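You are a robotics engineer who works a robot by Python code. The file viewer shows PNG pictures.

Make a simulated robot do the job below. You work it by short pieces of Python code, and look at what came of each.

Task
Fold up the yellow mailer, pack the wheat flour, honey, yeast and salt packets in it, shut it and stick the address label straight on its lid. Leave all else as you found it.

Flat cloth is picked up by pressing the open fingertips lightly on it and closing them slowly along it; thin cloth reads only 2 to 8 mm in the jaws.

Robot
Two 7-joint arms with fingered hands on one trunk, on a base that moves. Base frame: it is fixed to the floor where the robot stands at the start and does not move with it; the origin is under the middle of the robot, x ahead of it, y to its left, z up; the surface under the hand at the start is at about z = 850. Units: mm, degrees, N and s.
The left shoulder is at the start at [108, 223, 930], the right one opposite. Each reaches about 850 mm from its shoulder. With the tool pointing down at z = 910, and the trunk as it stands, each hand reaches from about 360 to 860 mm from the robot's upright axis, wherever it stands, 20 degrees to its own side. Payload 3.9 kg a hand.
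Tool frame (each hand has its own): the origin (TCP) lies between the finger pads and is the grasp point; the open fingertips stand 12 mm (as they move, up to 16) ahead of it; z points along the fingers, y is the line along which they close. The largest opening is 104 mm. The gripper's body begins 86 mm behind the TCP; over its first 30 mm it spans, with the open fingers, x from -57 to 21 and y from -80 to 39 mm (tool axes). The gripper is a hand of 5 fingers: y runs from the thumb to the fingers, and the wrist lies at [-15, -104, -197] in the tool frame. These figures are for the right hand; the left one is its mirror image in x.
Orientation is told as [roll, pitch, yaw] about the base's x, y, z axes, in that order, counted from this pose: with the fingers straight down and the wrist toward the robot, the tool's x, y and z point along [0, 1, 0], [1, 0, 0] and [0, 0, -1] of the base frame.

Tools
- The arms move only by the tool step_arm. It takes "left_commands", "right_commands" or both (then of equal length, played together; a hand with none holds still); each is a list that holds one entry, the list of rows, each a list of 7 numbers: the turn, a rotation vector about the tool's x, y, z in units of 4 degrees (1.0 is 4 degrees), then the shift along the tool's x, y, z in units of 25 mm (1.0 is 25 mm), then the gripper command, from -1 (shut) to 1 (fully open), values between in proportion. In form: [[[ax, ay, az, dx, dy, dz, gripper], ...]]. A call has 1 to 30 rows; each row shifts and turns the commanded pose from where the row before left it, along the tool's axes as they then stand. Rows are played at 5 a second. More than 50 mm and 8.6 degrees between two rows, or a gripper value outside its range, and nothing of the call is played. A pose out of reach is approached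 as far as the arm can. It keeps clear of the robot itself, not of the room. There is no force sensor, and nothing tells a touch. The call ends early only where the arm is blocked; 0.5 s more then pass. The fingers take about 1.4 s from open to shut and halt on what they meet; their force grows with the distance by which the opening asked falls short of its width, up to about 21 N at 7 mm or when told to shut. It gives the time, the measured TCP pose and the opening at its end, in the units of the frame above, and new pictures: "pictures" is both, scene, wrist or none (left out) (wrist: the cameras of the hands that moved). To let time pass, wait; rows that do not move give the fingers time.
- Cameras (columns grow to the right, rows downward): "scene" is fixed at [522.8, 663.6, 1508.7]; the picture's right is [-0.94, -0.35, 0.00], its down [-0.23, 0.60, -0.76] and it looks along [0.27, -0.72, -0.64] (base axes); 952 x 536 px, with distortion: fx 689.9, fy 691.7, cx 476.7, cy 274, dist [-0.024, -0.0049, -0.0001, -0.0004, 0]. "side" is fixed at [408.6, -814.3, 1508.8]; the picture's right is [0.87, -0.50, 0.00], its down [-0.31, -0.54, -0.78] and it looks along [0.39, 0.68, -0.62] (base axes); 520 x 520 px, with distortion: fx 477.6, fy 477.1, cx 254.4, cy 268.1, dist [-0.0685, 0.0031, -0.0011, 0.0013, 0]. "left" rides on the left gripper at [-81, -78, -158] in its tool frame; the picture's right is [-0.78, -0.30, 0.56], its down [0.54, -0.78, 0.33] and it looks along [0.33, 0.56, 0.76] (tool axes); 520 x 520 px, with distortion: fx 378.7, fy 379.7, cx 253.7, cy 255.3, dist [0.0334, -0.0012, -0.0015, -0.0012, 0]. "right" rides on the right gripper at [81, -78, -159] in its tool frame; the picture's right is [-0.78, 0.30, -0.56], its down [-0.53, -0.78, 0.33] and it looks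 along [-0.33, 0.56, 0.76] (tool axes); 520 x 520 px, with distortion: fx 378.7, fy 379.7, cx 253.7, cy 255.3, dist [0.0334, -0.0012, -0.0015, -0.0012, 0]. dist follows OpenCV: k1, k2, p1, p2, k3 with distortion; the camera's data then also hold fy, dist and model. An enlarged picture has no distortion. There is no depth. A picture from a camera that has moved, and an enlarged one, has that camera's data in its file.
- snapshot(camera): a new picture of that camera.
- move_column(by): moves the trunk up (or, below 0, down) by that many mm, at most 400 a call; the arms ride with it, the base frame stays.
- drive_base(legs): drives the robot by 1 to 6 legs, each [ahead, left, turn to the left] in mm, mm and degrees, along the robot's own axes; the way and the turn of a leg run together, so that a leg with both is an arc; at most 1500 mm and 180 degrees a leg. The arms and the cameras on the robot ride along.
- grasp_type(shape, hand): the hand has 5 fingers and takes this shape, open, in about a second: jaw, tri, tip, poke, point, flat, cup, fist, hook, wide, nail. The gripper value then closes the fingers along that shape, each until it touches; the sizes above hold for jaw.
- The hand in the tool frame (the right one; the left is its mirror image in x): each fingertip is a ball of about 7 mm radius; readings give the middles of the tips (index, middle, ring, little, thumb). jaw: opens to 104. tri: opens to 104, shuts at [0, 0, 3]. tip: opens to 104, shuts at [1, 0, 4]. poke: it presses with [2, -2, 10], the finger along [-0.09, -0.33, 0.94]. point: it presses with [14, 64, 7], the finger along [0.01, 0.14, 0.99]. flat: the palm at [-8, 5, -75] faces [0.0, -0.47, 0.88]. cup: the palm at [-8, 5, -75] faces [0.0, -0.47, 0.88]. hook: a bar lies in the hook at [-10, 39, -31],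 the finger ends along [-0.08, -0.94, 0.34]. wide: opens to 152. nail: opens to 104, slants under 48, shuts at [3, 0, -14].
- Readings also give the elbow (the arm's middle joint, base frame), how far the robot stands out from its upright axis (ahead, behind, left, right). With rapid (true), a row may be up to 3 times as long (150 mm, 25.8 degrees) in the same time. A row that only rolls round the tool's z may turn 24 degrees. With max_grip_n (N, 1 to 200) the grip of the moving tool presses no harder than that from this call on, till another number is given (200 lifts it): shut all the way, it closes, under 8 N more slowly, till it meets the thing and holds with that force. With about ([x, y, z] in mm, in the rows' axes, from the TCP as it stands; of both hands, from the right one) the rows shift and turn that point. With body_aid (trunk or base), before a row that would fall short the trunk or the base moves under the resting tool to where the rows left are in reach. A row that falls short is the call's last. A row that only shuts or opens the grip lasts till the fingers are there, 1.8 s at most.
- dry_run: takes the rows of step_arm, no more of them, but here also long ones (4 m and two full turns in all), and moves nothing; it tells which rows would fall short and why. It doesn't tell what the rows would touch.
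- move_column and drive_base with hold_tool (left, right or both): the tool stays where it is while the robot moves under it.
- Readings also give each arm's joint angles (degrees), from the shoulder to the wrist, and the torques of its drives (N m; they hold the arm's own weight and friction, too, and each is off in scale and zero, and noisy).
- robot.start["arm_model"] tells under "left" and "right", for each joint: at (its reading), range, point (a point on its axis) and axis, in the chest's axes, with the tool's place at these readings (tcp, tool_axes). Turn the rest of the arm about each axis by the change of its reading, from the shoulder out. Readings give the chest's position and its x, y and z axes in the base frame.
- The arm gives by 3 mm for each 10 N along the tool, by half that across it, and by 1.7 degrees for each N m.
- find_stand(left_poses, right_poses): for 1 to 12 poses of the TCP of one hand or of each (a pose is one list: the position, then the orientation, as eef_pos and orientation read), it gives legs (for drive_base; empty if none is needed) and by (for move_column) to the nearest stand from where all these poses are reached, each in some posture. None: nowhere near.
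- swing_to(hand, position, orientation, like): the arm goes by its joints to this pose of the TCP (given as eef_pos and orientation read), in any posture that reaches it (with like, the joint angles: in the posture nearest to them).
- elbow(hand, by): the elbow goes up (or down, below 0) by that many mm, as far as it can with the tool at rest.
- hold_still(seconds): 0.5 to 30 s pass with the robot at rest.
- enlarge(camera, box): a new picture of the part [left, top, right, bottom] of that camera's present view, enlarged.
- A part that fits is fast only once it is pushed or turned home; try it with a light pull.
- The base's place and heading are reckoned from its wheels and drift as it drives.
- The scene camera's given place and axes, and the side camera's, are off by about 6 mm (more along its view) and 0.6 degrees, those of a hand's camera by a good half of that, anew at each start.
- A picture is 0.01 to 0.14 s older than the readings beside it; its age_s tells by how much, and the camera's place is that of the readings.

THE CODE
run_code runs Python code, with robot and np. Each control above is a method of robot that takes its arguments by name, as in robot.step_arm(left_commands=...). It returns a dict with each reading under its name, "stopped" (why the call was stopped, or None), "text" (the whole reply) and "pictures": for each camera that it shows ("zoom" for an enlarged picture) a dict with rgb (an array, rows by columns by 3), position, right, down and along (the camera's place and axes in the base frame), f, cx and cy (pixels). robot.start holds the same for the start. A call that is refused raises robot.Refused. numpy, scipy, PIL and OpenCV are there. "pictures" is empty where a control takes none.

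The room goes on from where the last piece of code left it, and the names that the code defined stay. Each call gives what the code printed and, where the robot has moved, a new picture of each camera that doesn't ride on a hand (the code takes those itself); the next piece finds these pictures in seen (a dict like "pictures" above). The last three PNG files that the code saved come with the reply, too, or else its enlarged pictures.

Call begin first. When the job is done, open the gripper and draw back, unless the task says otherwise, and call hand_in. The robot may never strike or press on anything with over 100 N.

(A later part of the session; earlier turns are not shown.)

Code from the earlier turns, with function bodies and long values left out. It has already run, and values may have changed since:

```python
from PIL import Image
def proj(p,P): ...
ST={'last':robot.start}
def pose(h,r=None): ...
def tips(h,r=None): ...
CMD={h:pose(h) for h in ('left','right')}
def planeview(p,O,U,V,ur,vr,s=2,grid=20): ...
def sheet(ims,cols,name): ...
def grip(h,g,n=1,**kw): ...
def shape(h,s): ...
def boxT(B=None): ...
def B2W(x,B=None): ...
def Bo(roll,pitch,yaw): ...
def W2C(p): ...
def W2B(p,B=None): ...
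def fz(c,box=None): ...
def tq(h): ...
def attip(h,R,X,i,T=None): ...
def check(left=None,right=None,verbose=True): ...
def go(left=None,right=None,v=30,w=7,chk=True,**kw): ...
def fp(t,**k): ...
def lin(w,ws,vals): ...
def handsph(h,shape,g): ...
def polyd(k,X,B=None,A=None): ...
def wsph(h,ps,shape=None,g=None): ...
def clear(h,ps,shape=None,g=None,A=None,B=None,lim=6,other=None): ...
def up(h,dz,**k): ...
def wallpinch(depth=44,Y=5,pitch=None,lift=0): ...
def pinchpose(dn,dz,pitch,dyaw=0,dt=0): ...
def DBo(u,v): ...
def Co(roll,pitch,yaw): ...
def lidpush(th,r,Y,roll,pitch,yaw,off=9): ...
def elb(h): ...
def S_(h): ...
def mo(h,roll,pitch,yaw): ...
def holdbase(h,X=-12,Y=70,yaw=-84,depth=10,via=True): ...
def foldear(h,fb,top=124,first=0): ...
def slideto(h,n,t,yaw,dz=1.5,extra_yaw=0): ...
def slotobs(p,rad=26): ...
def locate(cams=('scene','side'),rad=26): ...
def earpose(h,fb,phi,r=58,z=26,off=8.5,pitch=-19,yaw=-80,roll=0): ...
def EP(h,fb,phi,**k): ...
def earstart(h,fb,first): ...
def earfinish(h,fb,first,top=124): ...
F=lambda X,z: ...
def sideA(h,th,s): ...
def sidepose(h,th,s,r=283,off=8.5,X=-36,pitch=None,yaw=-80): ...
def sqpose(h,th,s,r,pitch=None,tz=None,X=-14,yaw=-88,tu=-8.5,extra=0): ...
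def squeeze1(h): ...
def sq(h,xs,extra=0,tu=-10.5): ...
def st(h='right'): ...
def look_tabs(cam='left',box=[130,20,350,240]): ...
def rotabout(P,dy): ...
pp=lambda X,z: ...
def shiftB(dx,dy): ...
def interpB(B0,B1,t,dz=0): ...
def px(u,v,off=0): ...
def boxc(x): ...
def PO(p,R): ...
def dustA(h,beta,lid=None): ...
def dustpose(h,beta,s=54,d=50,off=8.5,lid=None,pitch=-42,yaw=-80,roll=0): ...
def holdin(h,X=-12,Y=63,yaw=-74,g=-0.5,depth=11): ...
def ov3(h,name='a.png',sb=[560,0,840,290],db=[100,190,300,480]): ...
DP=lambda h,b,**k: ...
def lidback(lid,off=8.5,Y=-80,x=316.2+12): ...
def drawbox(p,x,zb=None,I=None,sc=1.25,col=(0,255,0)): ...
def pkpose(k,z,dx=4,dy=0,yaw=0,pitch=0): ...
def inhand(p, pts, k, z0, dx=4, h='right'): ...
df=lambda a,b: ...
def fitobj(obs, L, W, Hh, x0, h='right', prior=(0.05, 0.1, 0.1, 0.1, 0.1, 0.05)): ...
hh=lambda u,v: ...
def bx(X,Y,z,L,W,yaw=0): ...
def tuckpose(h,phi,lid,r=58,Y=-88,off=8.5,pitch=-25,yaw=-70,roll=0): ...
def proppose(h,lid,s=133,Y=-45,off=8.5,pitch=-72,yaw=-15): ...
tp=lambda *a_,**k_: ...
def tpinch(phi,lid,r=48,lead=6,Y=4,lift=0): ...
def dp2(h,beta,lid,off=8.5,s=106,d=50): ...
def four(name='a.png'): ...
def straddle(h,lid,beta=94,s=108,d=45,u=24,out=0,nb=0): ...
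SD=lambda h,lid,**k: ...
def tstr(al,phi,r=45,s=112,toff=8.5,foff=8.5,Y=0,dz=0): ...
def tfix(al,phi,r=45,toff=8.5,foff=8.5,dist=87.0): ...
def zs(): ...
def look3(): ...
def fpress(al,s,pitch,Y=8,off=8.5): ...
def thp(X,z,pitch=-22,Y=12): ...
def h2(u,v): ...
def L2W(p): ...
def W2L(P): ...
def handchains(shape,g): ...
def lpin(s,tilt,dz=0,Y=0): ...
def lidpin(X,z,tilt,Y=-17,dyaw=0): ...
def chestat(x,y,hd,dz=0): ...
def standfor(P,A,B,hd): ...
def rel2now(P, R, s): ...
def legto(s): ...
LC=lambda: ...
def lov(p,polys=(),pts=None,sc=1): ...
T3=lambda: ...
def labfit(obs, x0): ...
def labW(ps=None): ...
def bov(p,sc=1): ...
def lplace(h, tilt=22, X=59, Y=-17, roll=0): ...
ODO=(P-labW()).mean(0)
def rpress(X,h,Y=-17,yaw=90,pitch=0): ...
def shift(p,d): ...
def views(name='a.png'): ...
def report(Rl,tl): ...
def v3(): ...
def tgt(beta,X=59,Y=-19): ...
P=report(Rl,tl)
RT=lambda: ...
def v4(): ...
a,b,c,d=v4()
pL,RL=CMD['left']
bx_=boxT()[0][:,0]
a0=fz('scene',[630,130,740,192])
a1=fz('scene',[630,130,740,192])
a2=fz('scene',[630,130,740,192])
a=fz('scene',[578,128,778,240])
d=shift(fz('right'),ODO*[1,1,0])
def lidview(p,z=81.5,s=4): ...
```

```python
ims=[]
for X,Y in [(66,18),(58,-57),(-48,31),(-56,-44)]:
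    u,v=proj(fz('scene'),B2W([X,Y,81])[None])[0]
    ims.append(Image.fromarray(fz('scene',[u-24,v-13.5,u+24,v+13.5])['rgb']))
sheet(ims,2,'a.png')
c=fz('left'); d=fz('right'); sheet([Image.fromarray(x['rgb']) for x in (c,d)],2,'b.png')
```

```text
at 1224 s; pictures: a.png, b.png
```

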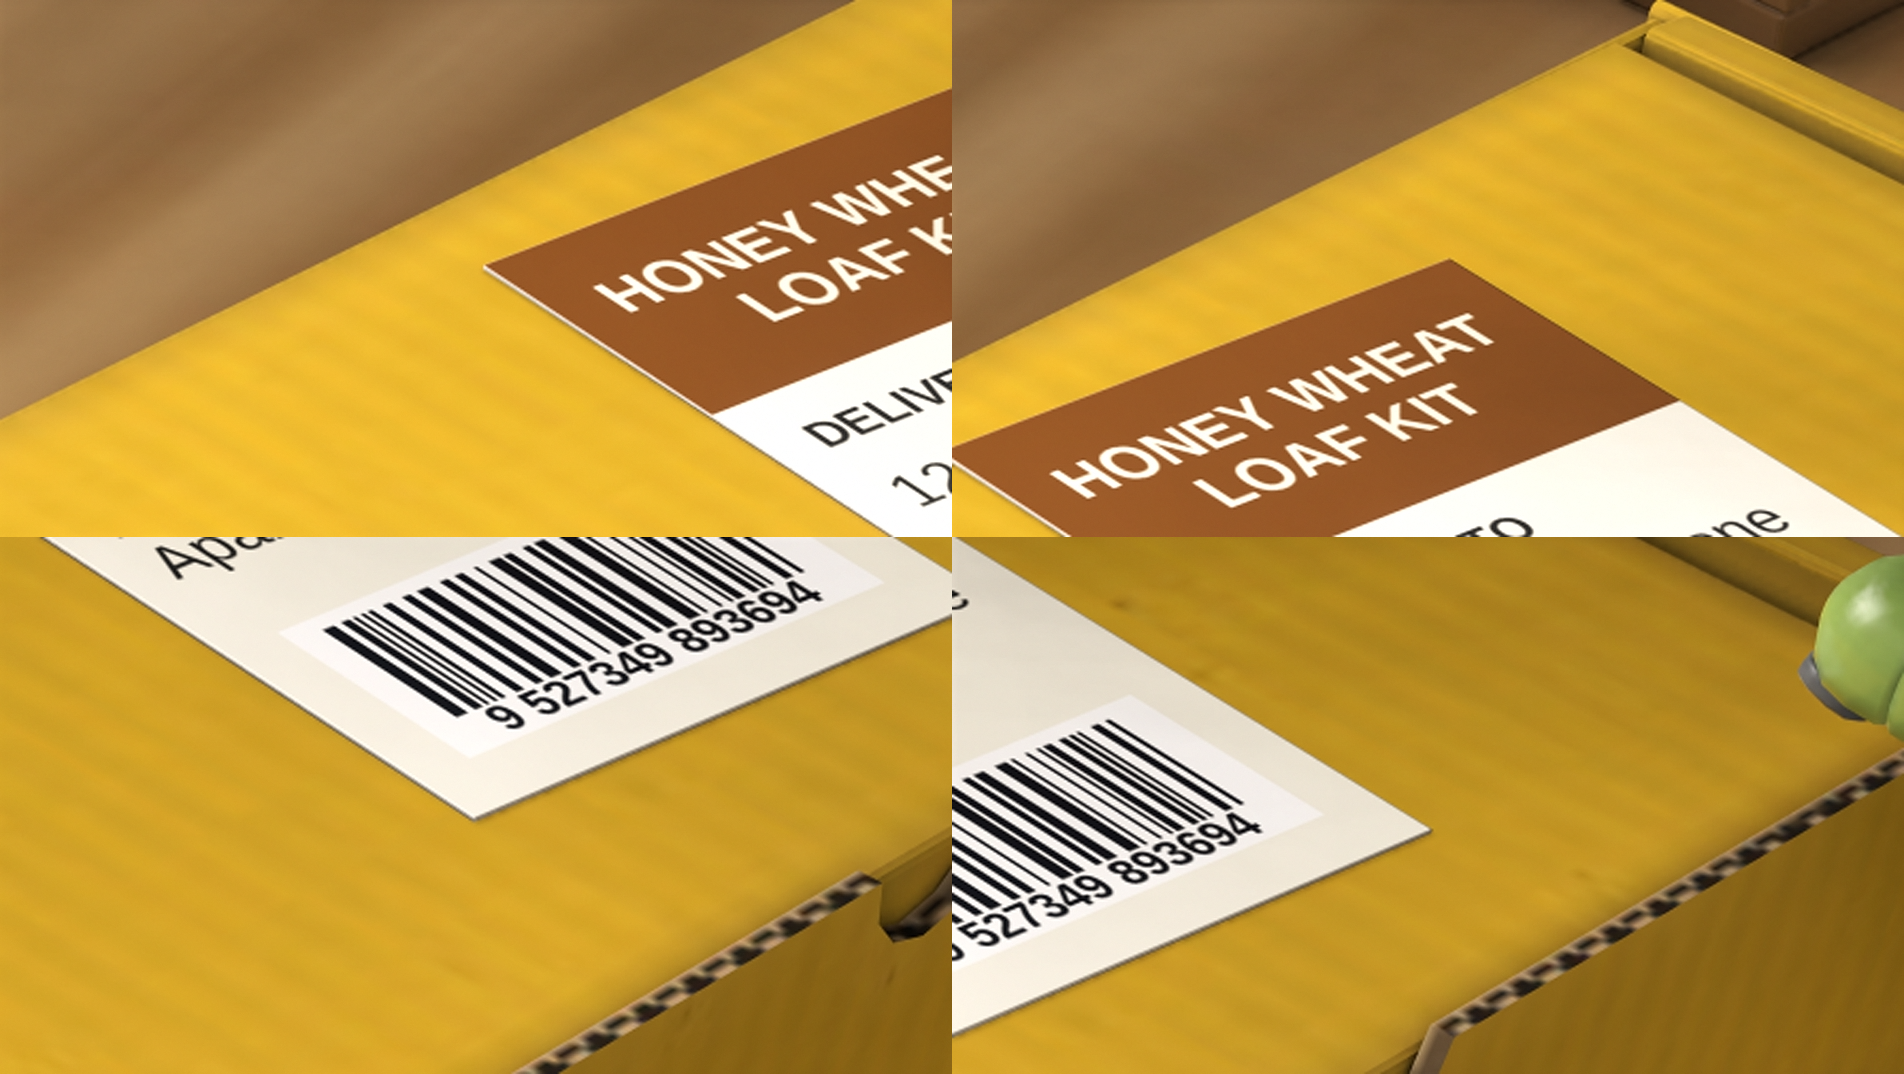

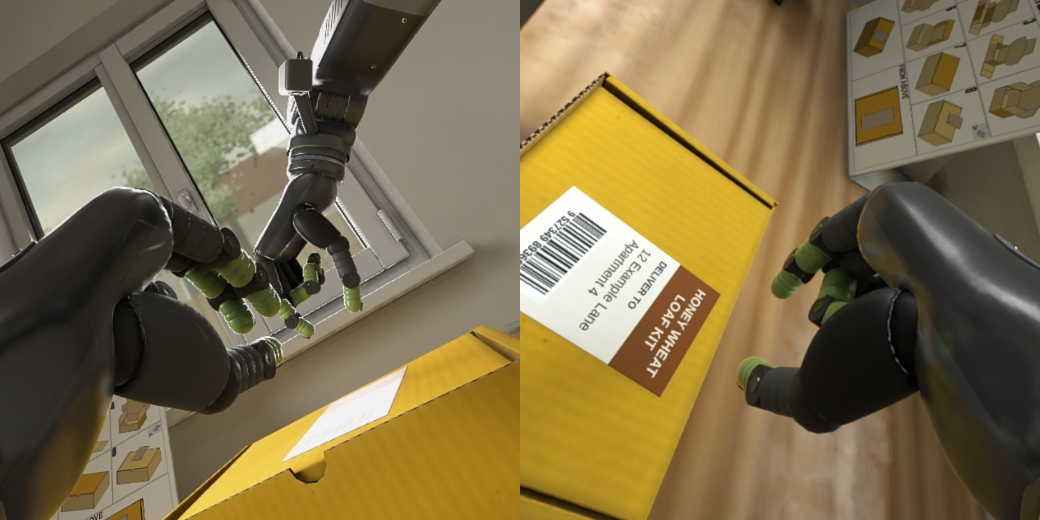

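```python
go(left=(B2W([-95,150,185]),Bo(0,-65,-15)),v=20,w=5)
shape('right','nail'); grip('right',-0.3); print(ST['last']['right_fingertips'])
def npush(X,Y,h,pitch=8,yaw=90,i=0):
    # index tip centre at box (X,Y), h over its touch height on the lid
    R=Bo(0,pitch,yaw); zl=82-(79.5-X)*0.019
    return attip('right',R,B2W([X,Y+3.4,zl+8+h])-ODO*[1,1,0],i,TN[i])
TN=np.array(ST['last']['right_fingertips'])
print(clear('right',npush(-35,48,0),'nail',-0.3,lim=12,other=wsph('left',pose('left'))))
go(right=[npush(10,30,50),npush(-35,50,12)],v=15,w=4)
RT=lambda: W2B(tips('right')[[0,4]]+ODO*[1,1,0])-[0,3.4,0]
print(RT(),tq('right'))
a=fz('scene',[650,150,740,215]); d=fz('right',[150,200,400,450]); c=fz('left'); b=fz('side',[105,295,265,445])
sheet([lov(a,[],B2W(RT())),Image.fromarray(d['rgb']),Image.fromarray(c['rgb']),Image.fromarray(b['rgb'])],2,'a.png')
```

```text
DRY: 5 rows; left hand would fall short: row 2, 3, 4, 5 (row 2: joint 4 at its end (1 is at the shoulder); short by 32.0 mm and 2.0 degrees; the last pose is in reach with the trunk moved by 50.0 mm; with body_aid the robot looks for a place from which the rows are in reach)
left fingertips at the last pose, as now bent (base frame): [[555.0, -166.0, 1047.0], [568.0, -153.0, 1047.0], [534.0, -98.0, 1057.0], [537.0, -86.0, 1057.0], [554.0, -152.0, 1027.0]]
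Traceback (most recent call last):
  File "code230", line 1, in <module>
    go(left=(B2W([-95,150,185]),Bo(0,-65,-15)),v=20,w=5)
    ~~^^^^^^^^^^^^^^^^^^^^^^^^^^^^^^^^^^^^^^^^^^^^^^^^^^
  File "code36", line 27, in go
    if chk and not check(left,right): raise Short()
                                      ^^^^^^^^^^^^^
Short
at 1224 s; pictures: scene, side
```

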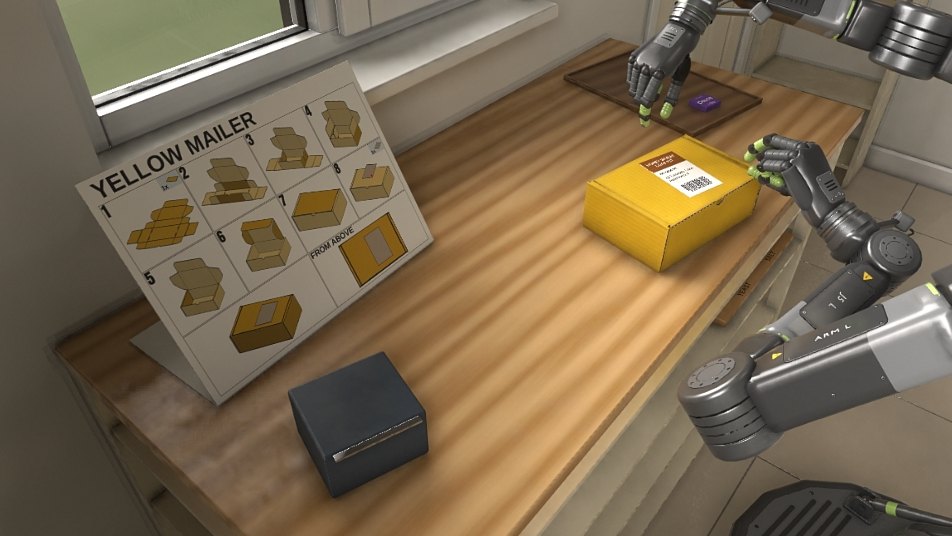

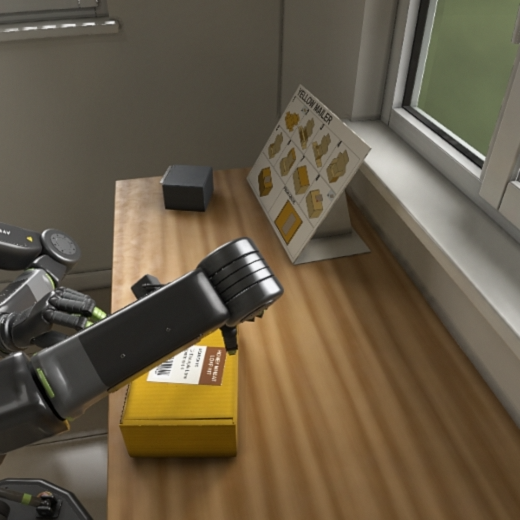

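```python
tgtL=(pL+[0,0,18]-bx_*80,RL); print(clear('left',(tgtL[0]+ODO,RL),lim=15))
go(left=tgtL,v=10)
shape('right','nail'); grip('right',-0.3); print(ST['last']['right_fingertips'])
TN=np.array(ST['last']['right_fingertips'])
def npush(X,Y,h,pitch=8,yaw=90,i=0):
    # index tip centre at box (X,Y), h over its touch height on the lid
    R=Bo(0,pitch,yaw); zl=82-(79.5-X)*0.019
    return attip('right',R,B2W([X,Y+3.4,zl+8+h])-ODO*[1,1,0],i,TN[i])
for Y in (50,25): print(clear('right',npush(-35,Y,0),'nail',-0.3,lim=15,other=wsph('left',pose('left'))))
RT=lambda: W2B(tips('right')[[0,4]]+ODO*[1,1,0])-[0,3.4,0]
print(check(right=[npush(10,30,50),npush(-35,50,12),npush(-35,20,0)]))
```

```text
[]
left atB [-117.4  -25.1  128. ] err [1.9 0.7 1.7] 0.3 deg w 8.4
[[1.6, 25.2, -14.5], [-8.6, -3.1, -47.2], [-25.3, -7.1, -55.0], [-37.2, -7.7, -62.6], [0.8, -26.1, -15.1]]
['index2-lid(out) 3', 'index3-lid(out) 0', 'middle1-lid(out) 15', 'middle2-lid(out) 15', 'thumb2-lid(out) 15', 'thumb3-lid(out) 8']
['index2-lid(out) 3', 'index3-lid(out) 0', 'middle1-lid(out) 15', 'middle2-lid(out) 15', 'thumb2-lid(out) 15', 'thumb3-lid(out) 8']
True
at 1228 s; pictures: scene, side
```

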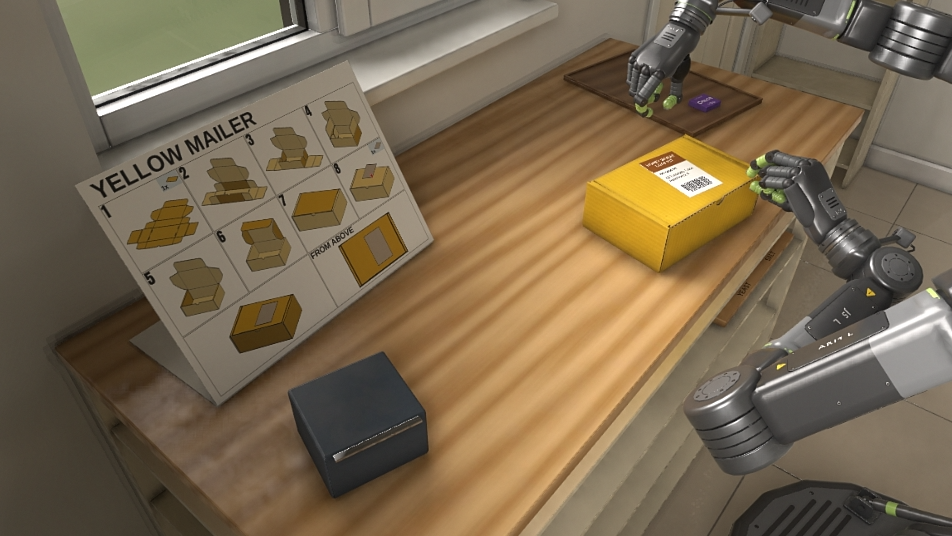

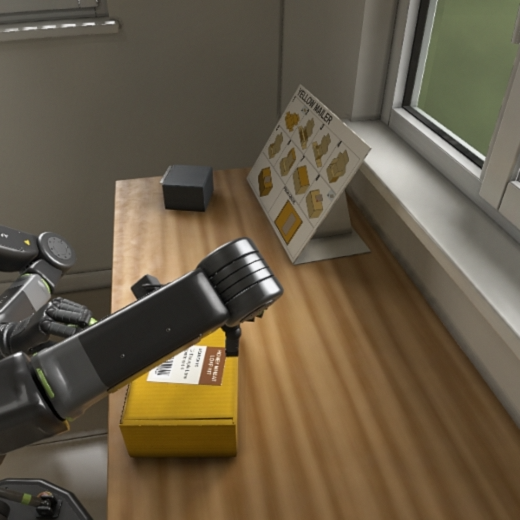

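```python
shape('right','tip'); grip('right',-0.3); TN=np.array(ST['last']['right_fingertips']); print(TN[[0,4]])
go(right=[npush(10,30,50),npush(-36,42,10)],v=15,w=4); print(RT(),tq('right'))
for h_ in (4,2,0.5):
    go(right=npush(-36,42,h_),v=1.5,tol=20); print(h_,RT()[0],tq('right'))
def v5():
    a=fz('scene',[635,140,745,210]); d=fz('right',[100,160,400,460]); c=fz('left',[200,250,480,520])
    sheet([lidview(a,80.5,3),Image.fromarray(a['rgb']),Image.fromarray(d['rgb']),Image.fromarray(c['rgb'])],2,'a.png'); return a,c,d
a,c,d=v5()
```

```text
[[  1.4  24.    4.7]
 [  0.  -25.6   2.6]]
right atB [-33.2  14.8 105.4] err [-1.3  0.3 -0.4] 0.2 deg w 37.8
[[-35.4  43.2  97.6]
 [-35.9  -6.5 106.5]] [17.8 -0.1  5.5 -1.1  0.2  0.4 -0.1]
right atB [-33.6  13.2  99.8] err [-1.7 -1.3  0. ] 0.2 deg w 37.8
4 [-35.8  41.6  92. ] [17.6  0.7  5.3 -0.6  0.   0.4  0. ]
right atB [-32.9  13.2  97.8] err [-1.  -1.3  0. ] 0.2 deg w 37.8
2 [-35.1  41.5  90. ] [17.8  0.7  5.2 -0.6  0.1  0.5  0. ]
right atB [-33.3  14.   95.5] err [-1.4 -0.5 -0.8] 0.2 deg w 37.8
0.5 [-35.5  42.3  87.7] [17.9 -0.1  5.3 -0.7  0.   0.5 -0. ]
at 1235 s; pictures: scene, side, a.png
```

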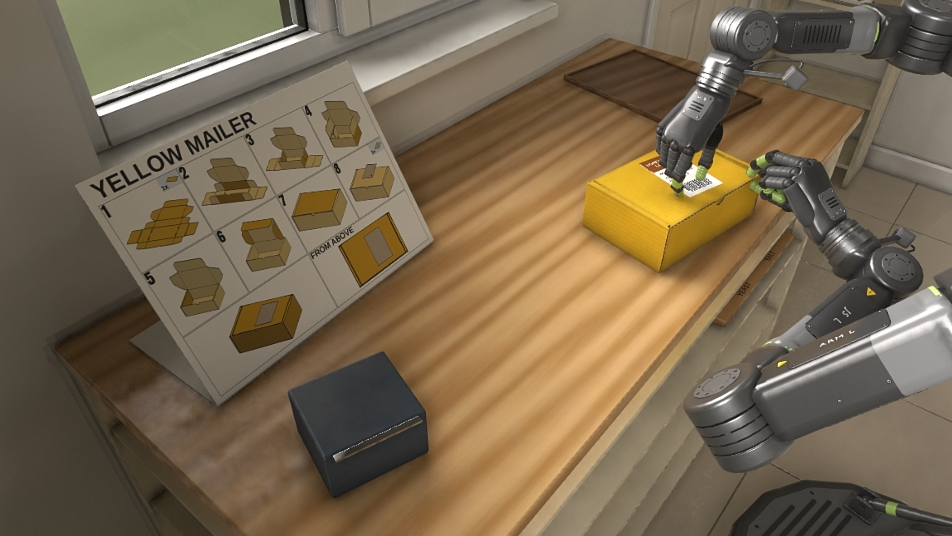

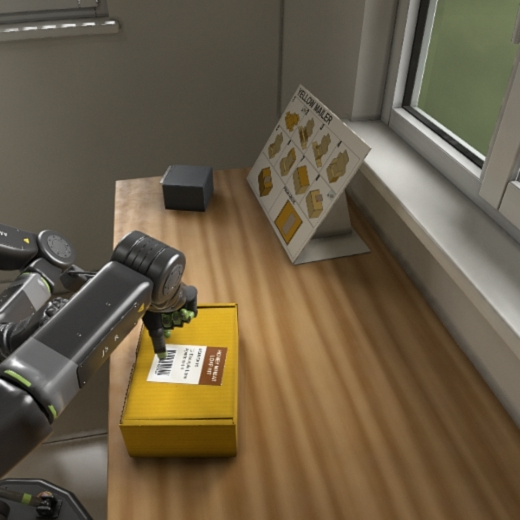

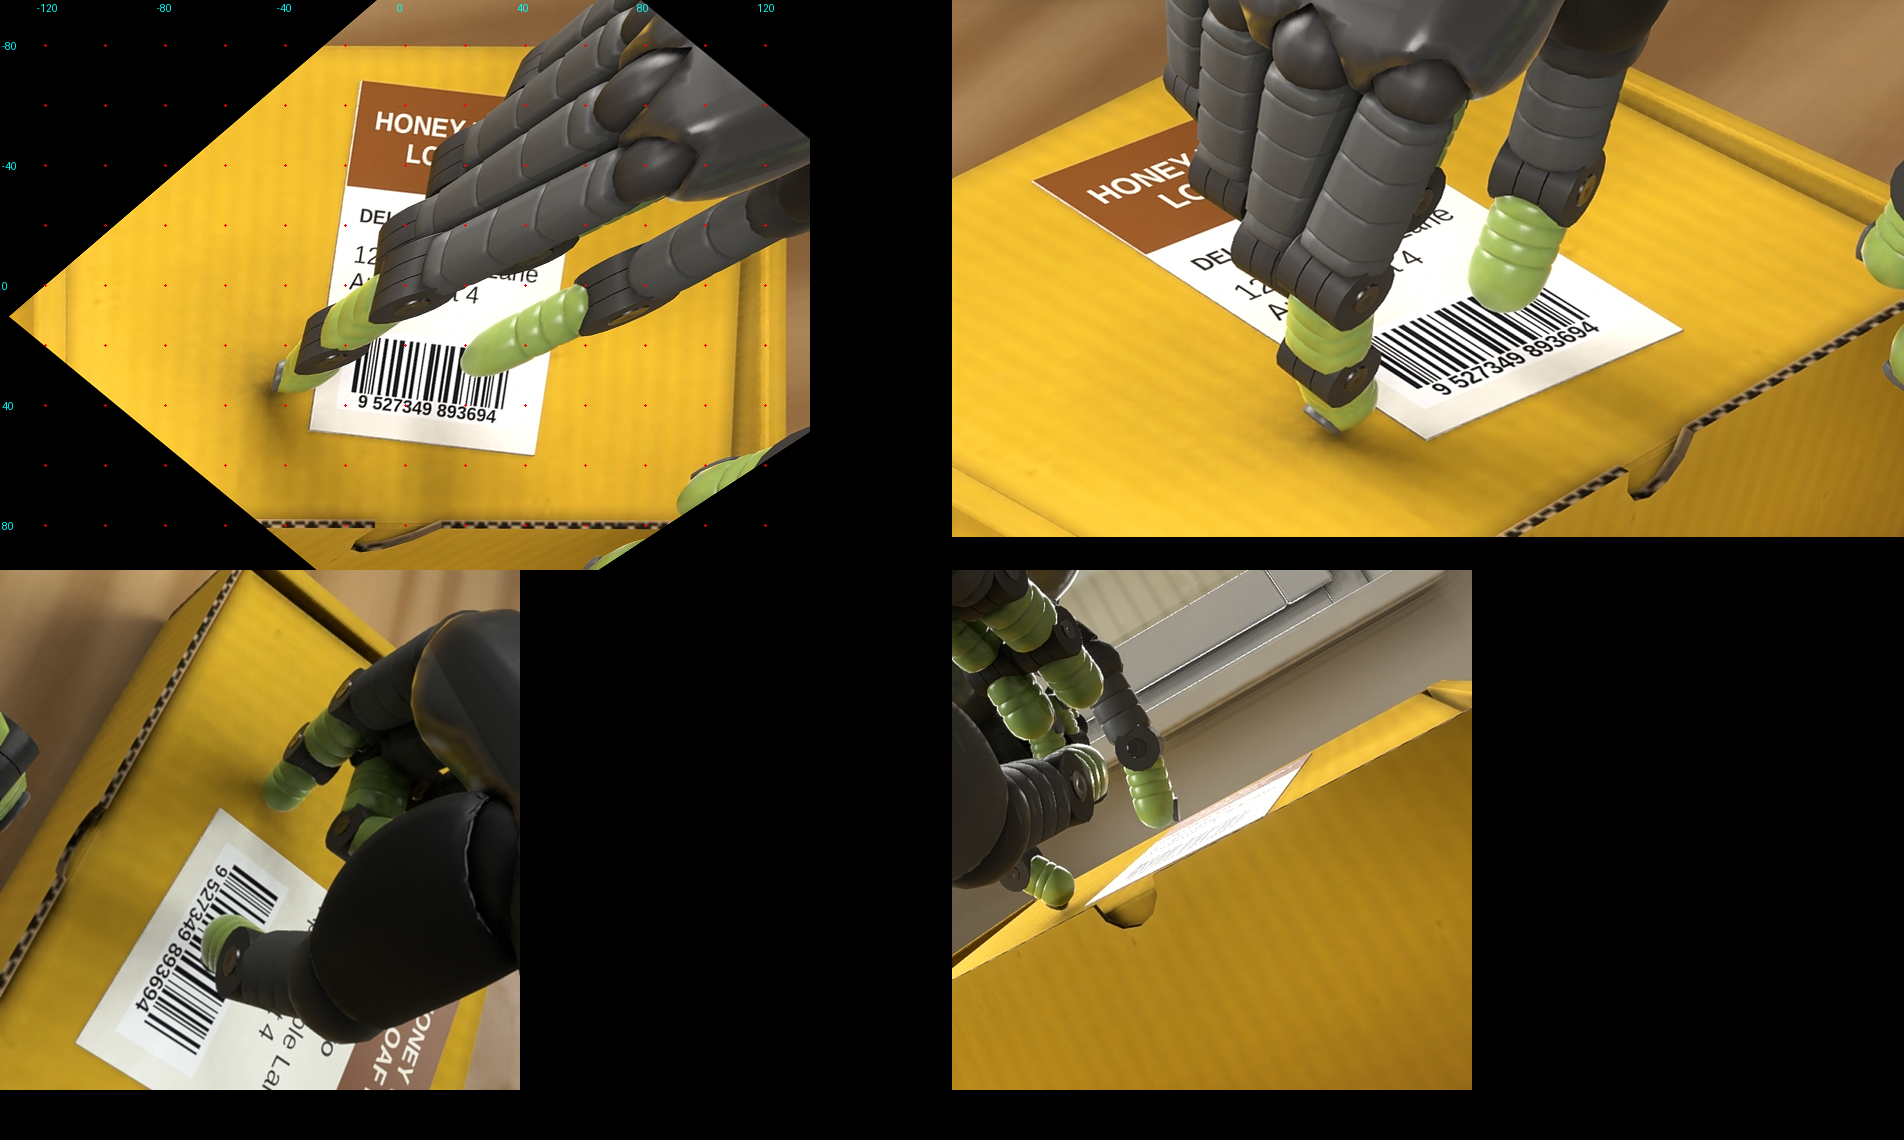

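```python
for h_ in (-0.7,-1.8):
    go(right=npush(-36,42,h_),v=1,tol=20); print(h_,RT()[0],tq('right'))
ims=[]
for Y in (36,31,26):
    go(right=npush(-36,Y,-1.8),v=1,tol=20); print(Y,RT()[0],tq('right'))
    a=fz('scene',[635,140,745,210]); ims.append(lidview(a,80.5,3))
ims.append(Image.fromarray(fz('right',[100,160,400,460])['rgb']))
sheet(ims,2,'a.png')
```

```text
right atB [-32.8  14.   94.7] err [-1.  -0.5 -0.4] 0.2 deg w 37.6
-0.7 [-35.1  42.3  86.9] [17.1  0.2  5.  -1.3 -0.1  0.3 -0.1]
right atB [-32.2  13.1  94.5] err [-0.3 -1.4  0.5] 0.2 deg w 34.9
-1.8 [-34.4  41.4  86.8] [15.6  0.6  3.5 -0.7 -0.3  0.1 -0. ]
right atB [-33.1   9.1  93.9] err [-1.2  0.6 -0.1] 0.2 deg w 39.1
36 [-35.7  38.3  87.1] [16.7  0.8  3.8 -1.  -0.3 -0.1 -0. ]
right atB [-32.4   3.4  95.7] err [-0.5 -0.1  1.7] 0.2 deg w 34.6
31 [-35.2  32.2  88. ] [16.9  1.1  3.9 -1.1 -0.2 -0.1 -0.1]
right atB [-32.2  -1.8  94.9] err [-0.3 -0.3  0.9] 0.2 deg w 36.6
26 [-34.9  27.8  87.7] [16.2  0.7  4.  -1.3 -0.5  0.  -0.1]
at 1241 s; pictures: scene, side, a.png
```

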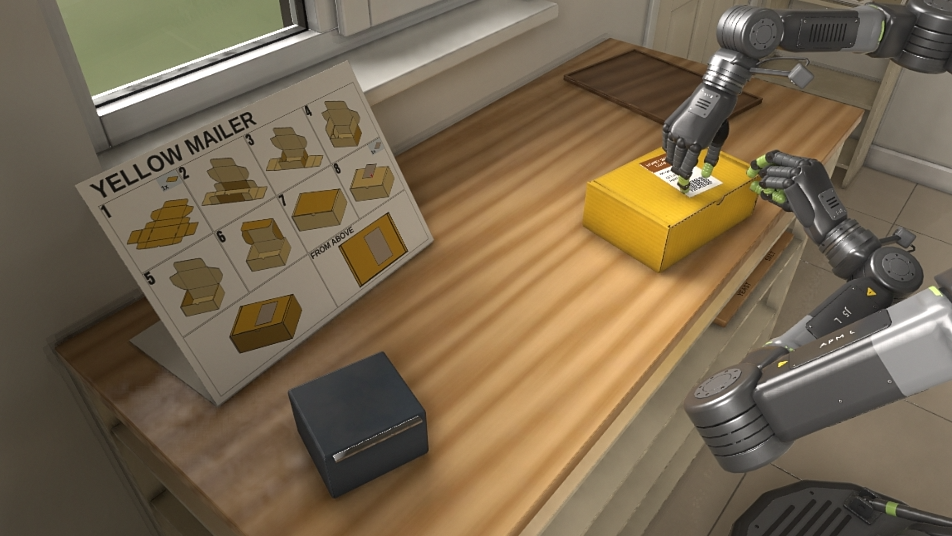

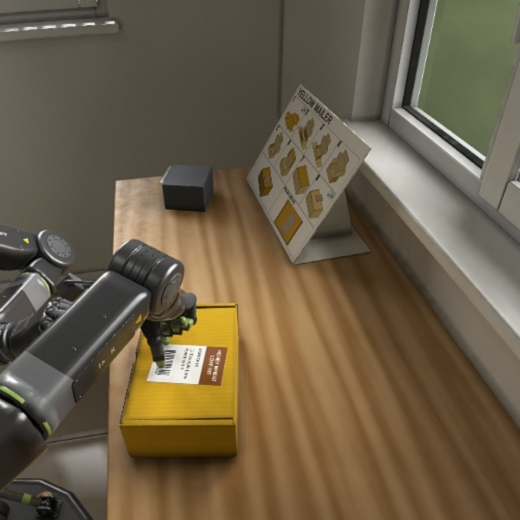

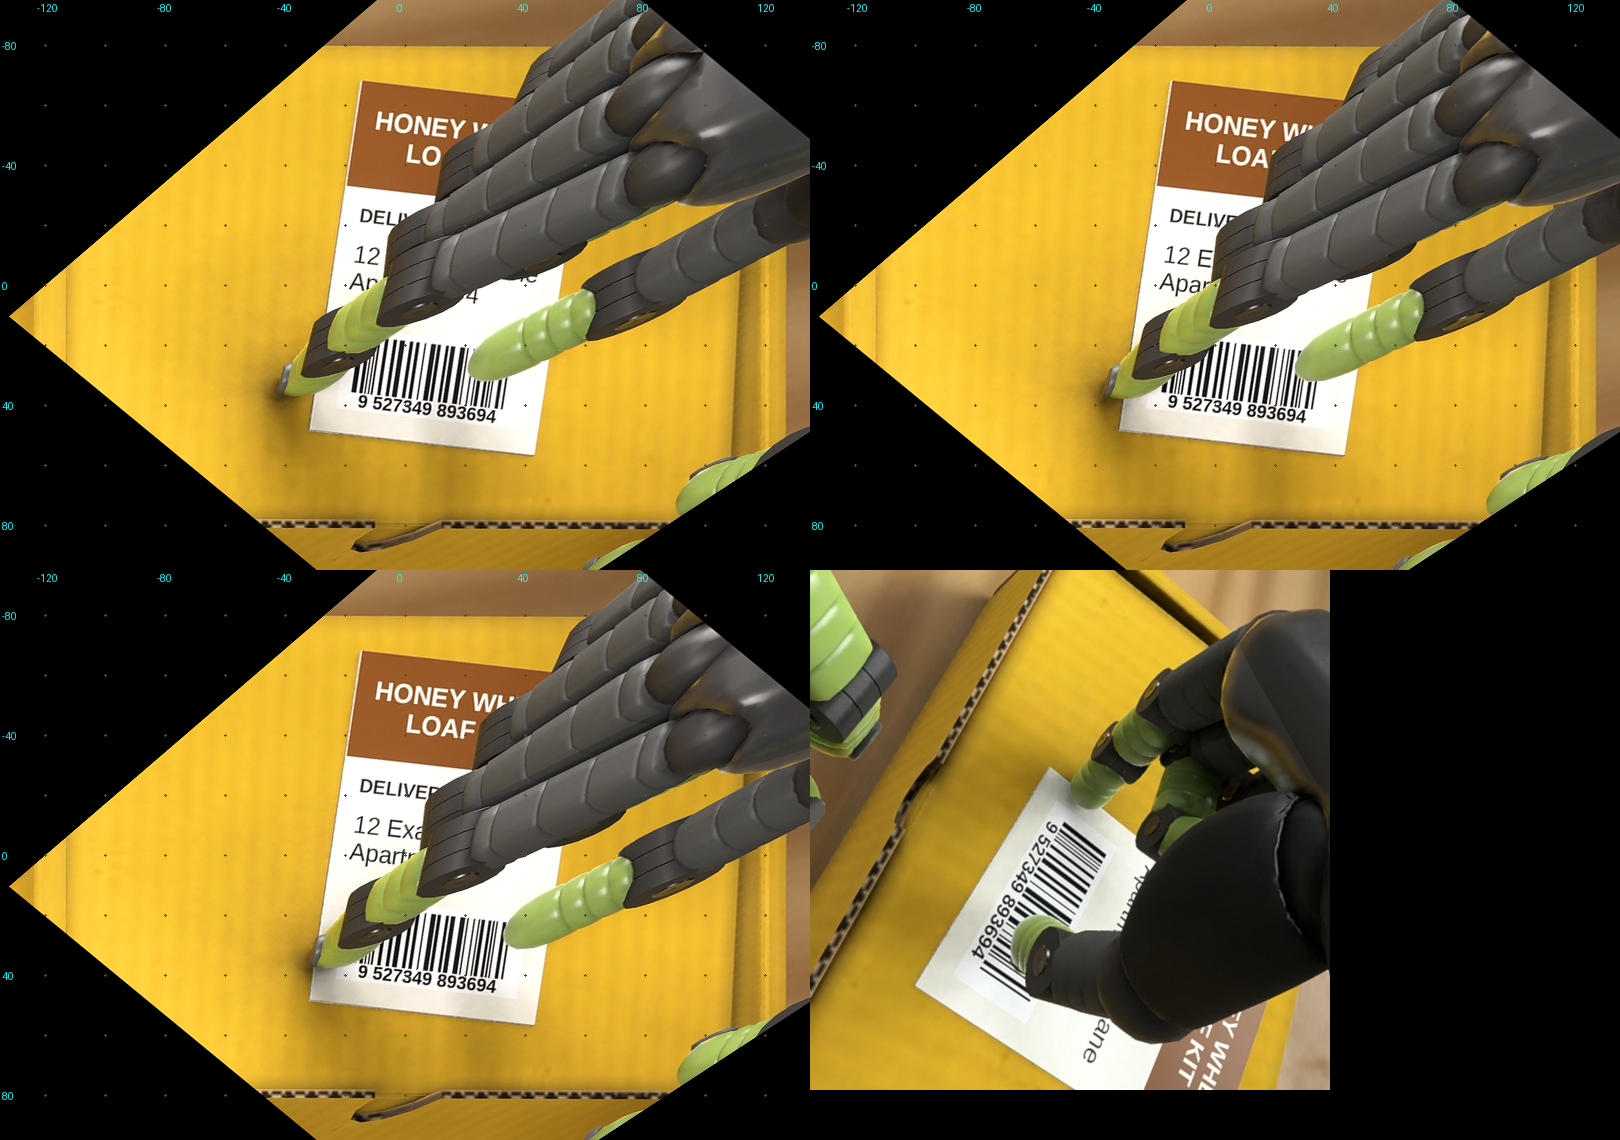

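```python
ims=[]
for Y in (23,20):
    go(right=npush(-36,Y,-1.8),v=1,tol=20); print(Y,RT()[0],tq('right'))
    a=fz('scene',[635,140,745,210]); ims.append(lidview(a,80.5,3)); ims.append(Image.fromarray(fz('scene',[665,175,713,202])['rgb']))
sheet(ims,2,'a.png')
```

```text
right atB [-32.4  -4.8  95.7] err [-0.5 -0.2  1.7] 0.2 deg w 38.6
23 [-35.   26.2  88.8] [17.1  1.3  3.9 -1.5 -0.5 -0.3 -0.1]
right atB [-32.3  -5.5  95. ] err [-0.5  2.   1. ] 0.2 deg w 36.4
20 [-35.3  23.1  88.1] [16.6  1.4  4.1 -1.4 -0.4 -0.3 -0.1]
at 1243 s; pictures: scene, side, a.png
```

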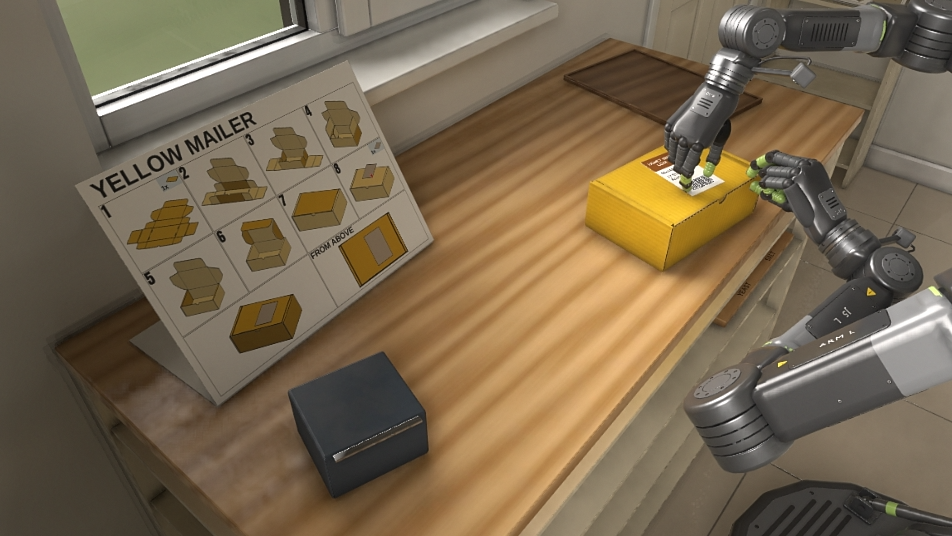

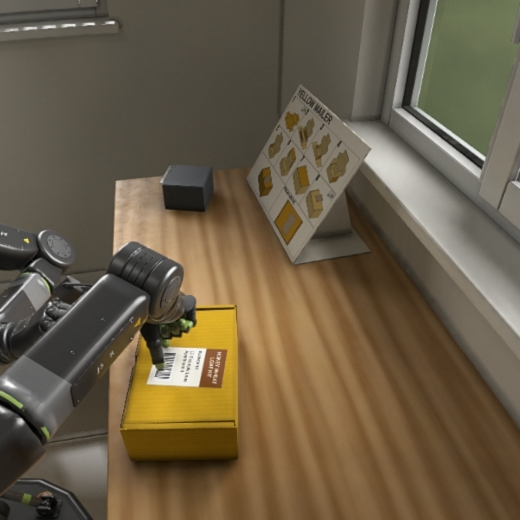

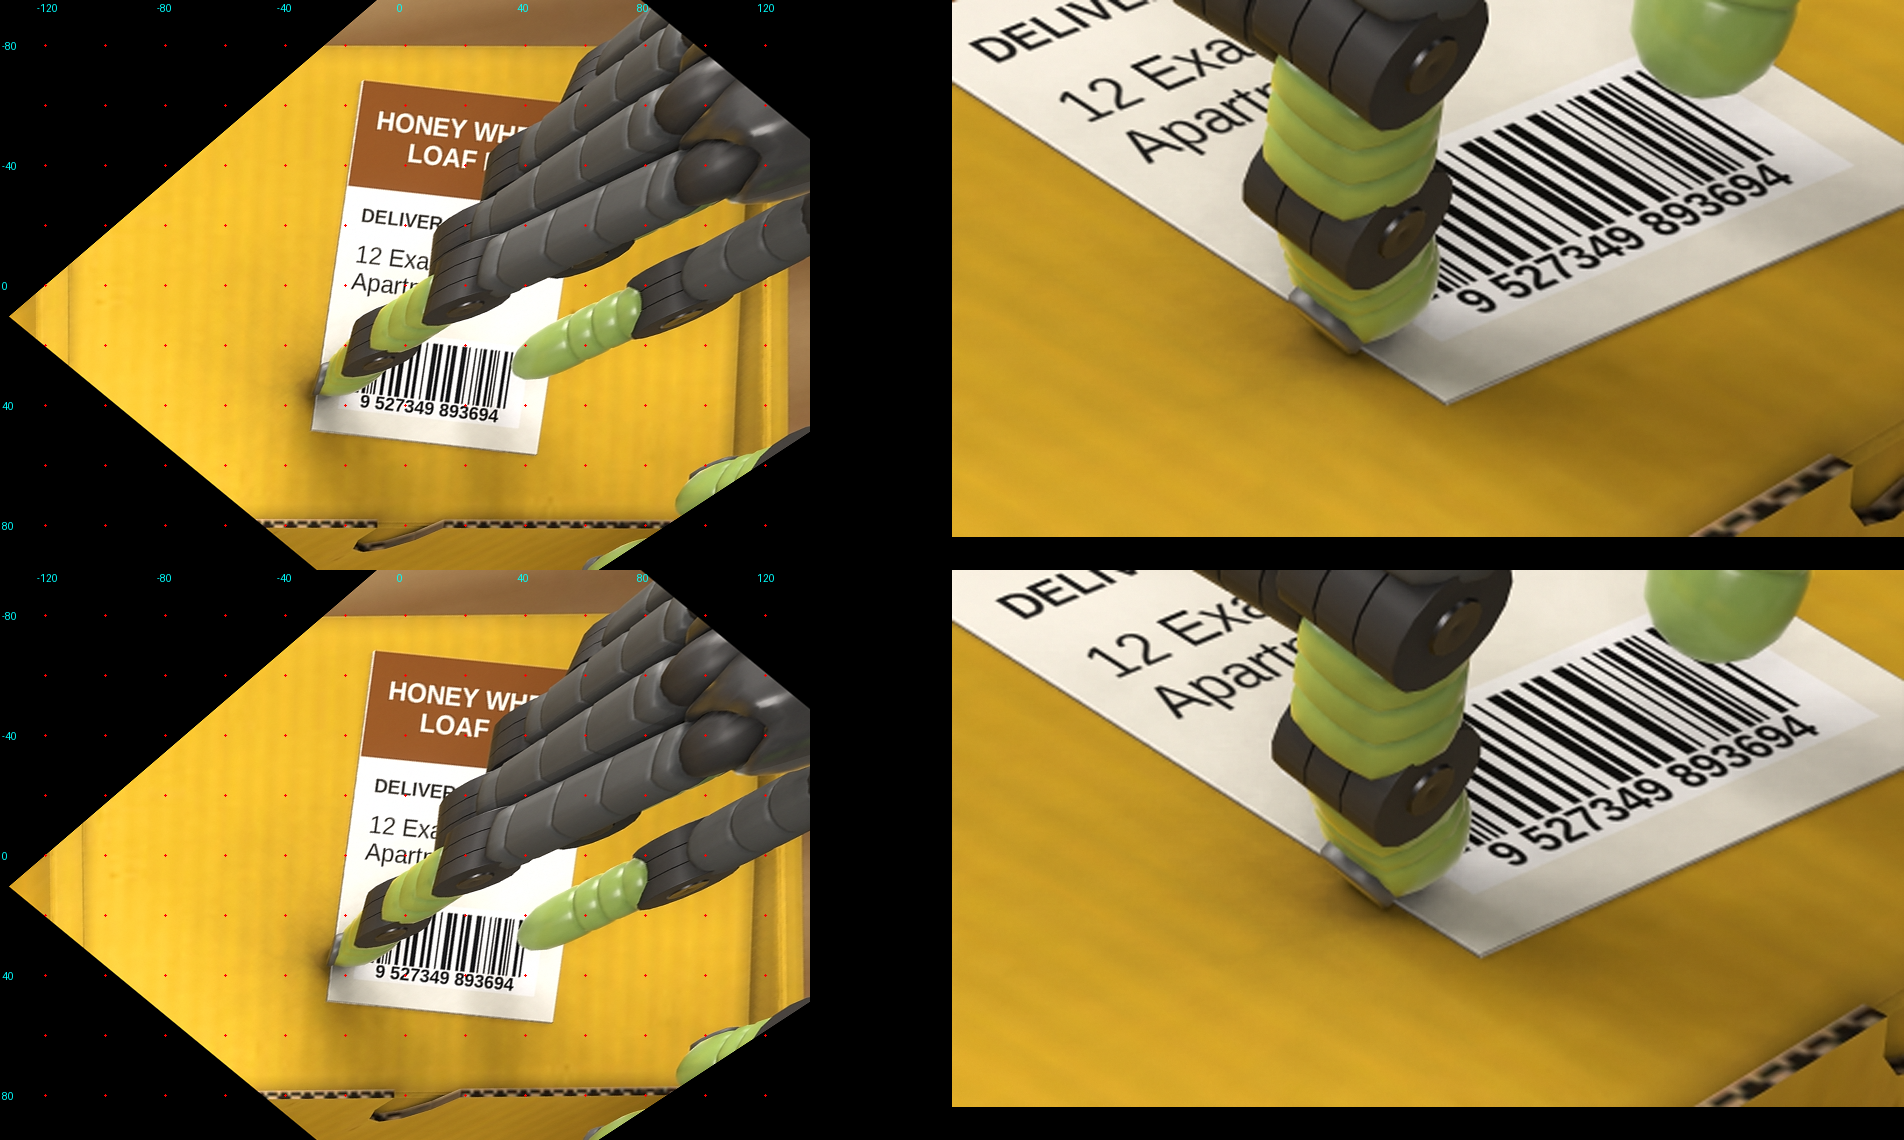

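```python
go(right=[npush(-36,26,0),npush(-36,28,12)],v=2,tol=20)
go(right=[npush(0,10,60),(B2W([90,-190,190]),Bo(0,0,70))],v=20,w=5)
b=fz('side',[105,295,265,445]); a=fz('scene',[578,128,778,240])
Image.fromarray(a['rgb']).resize((1904,1074),Image.BICUBIC).save('a.png')
Image.fromarray(b['rgb']).resize((1040,1040),Image.BICUBIC).save('b.png')
```

```text
right atB [-32.3   0.7 109. ] err [-0.4  0.2  1.2] 0.4 deg w 38.8
right atB [  89.9 -191.2  189.8] err [-0.1 -1.2 -0.2] 0.2 deg w 38.8
at 1250 s; pictures: scene, side, a.png, b.png
```

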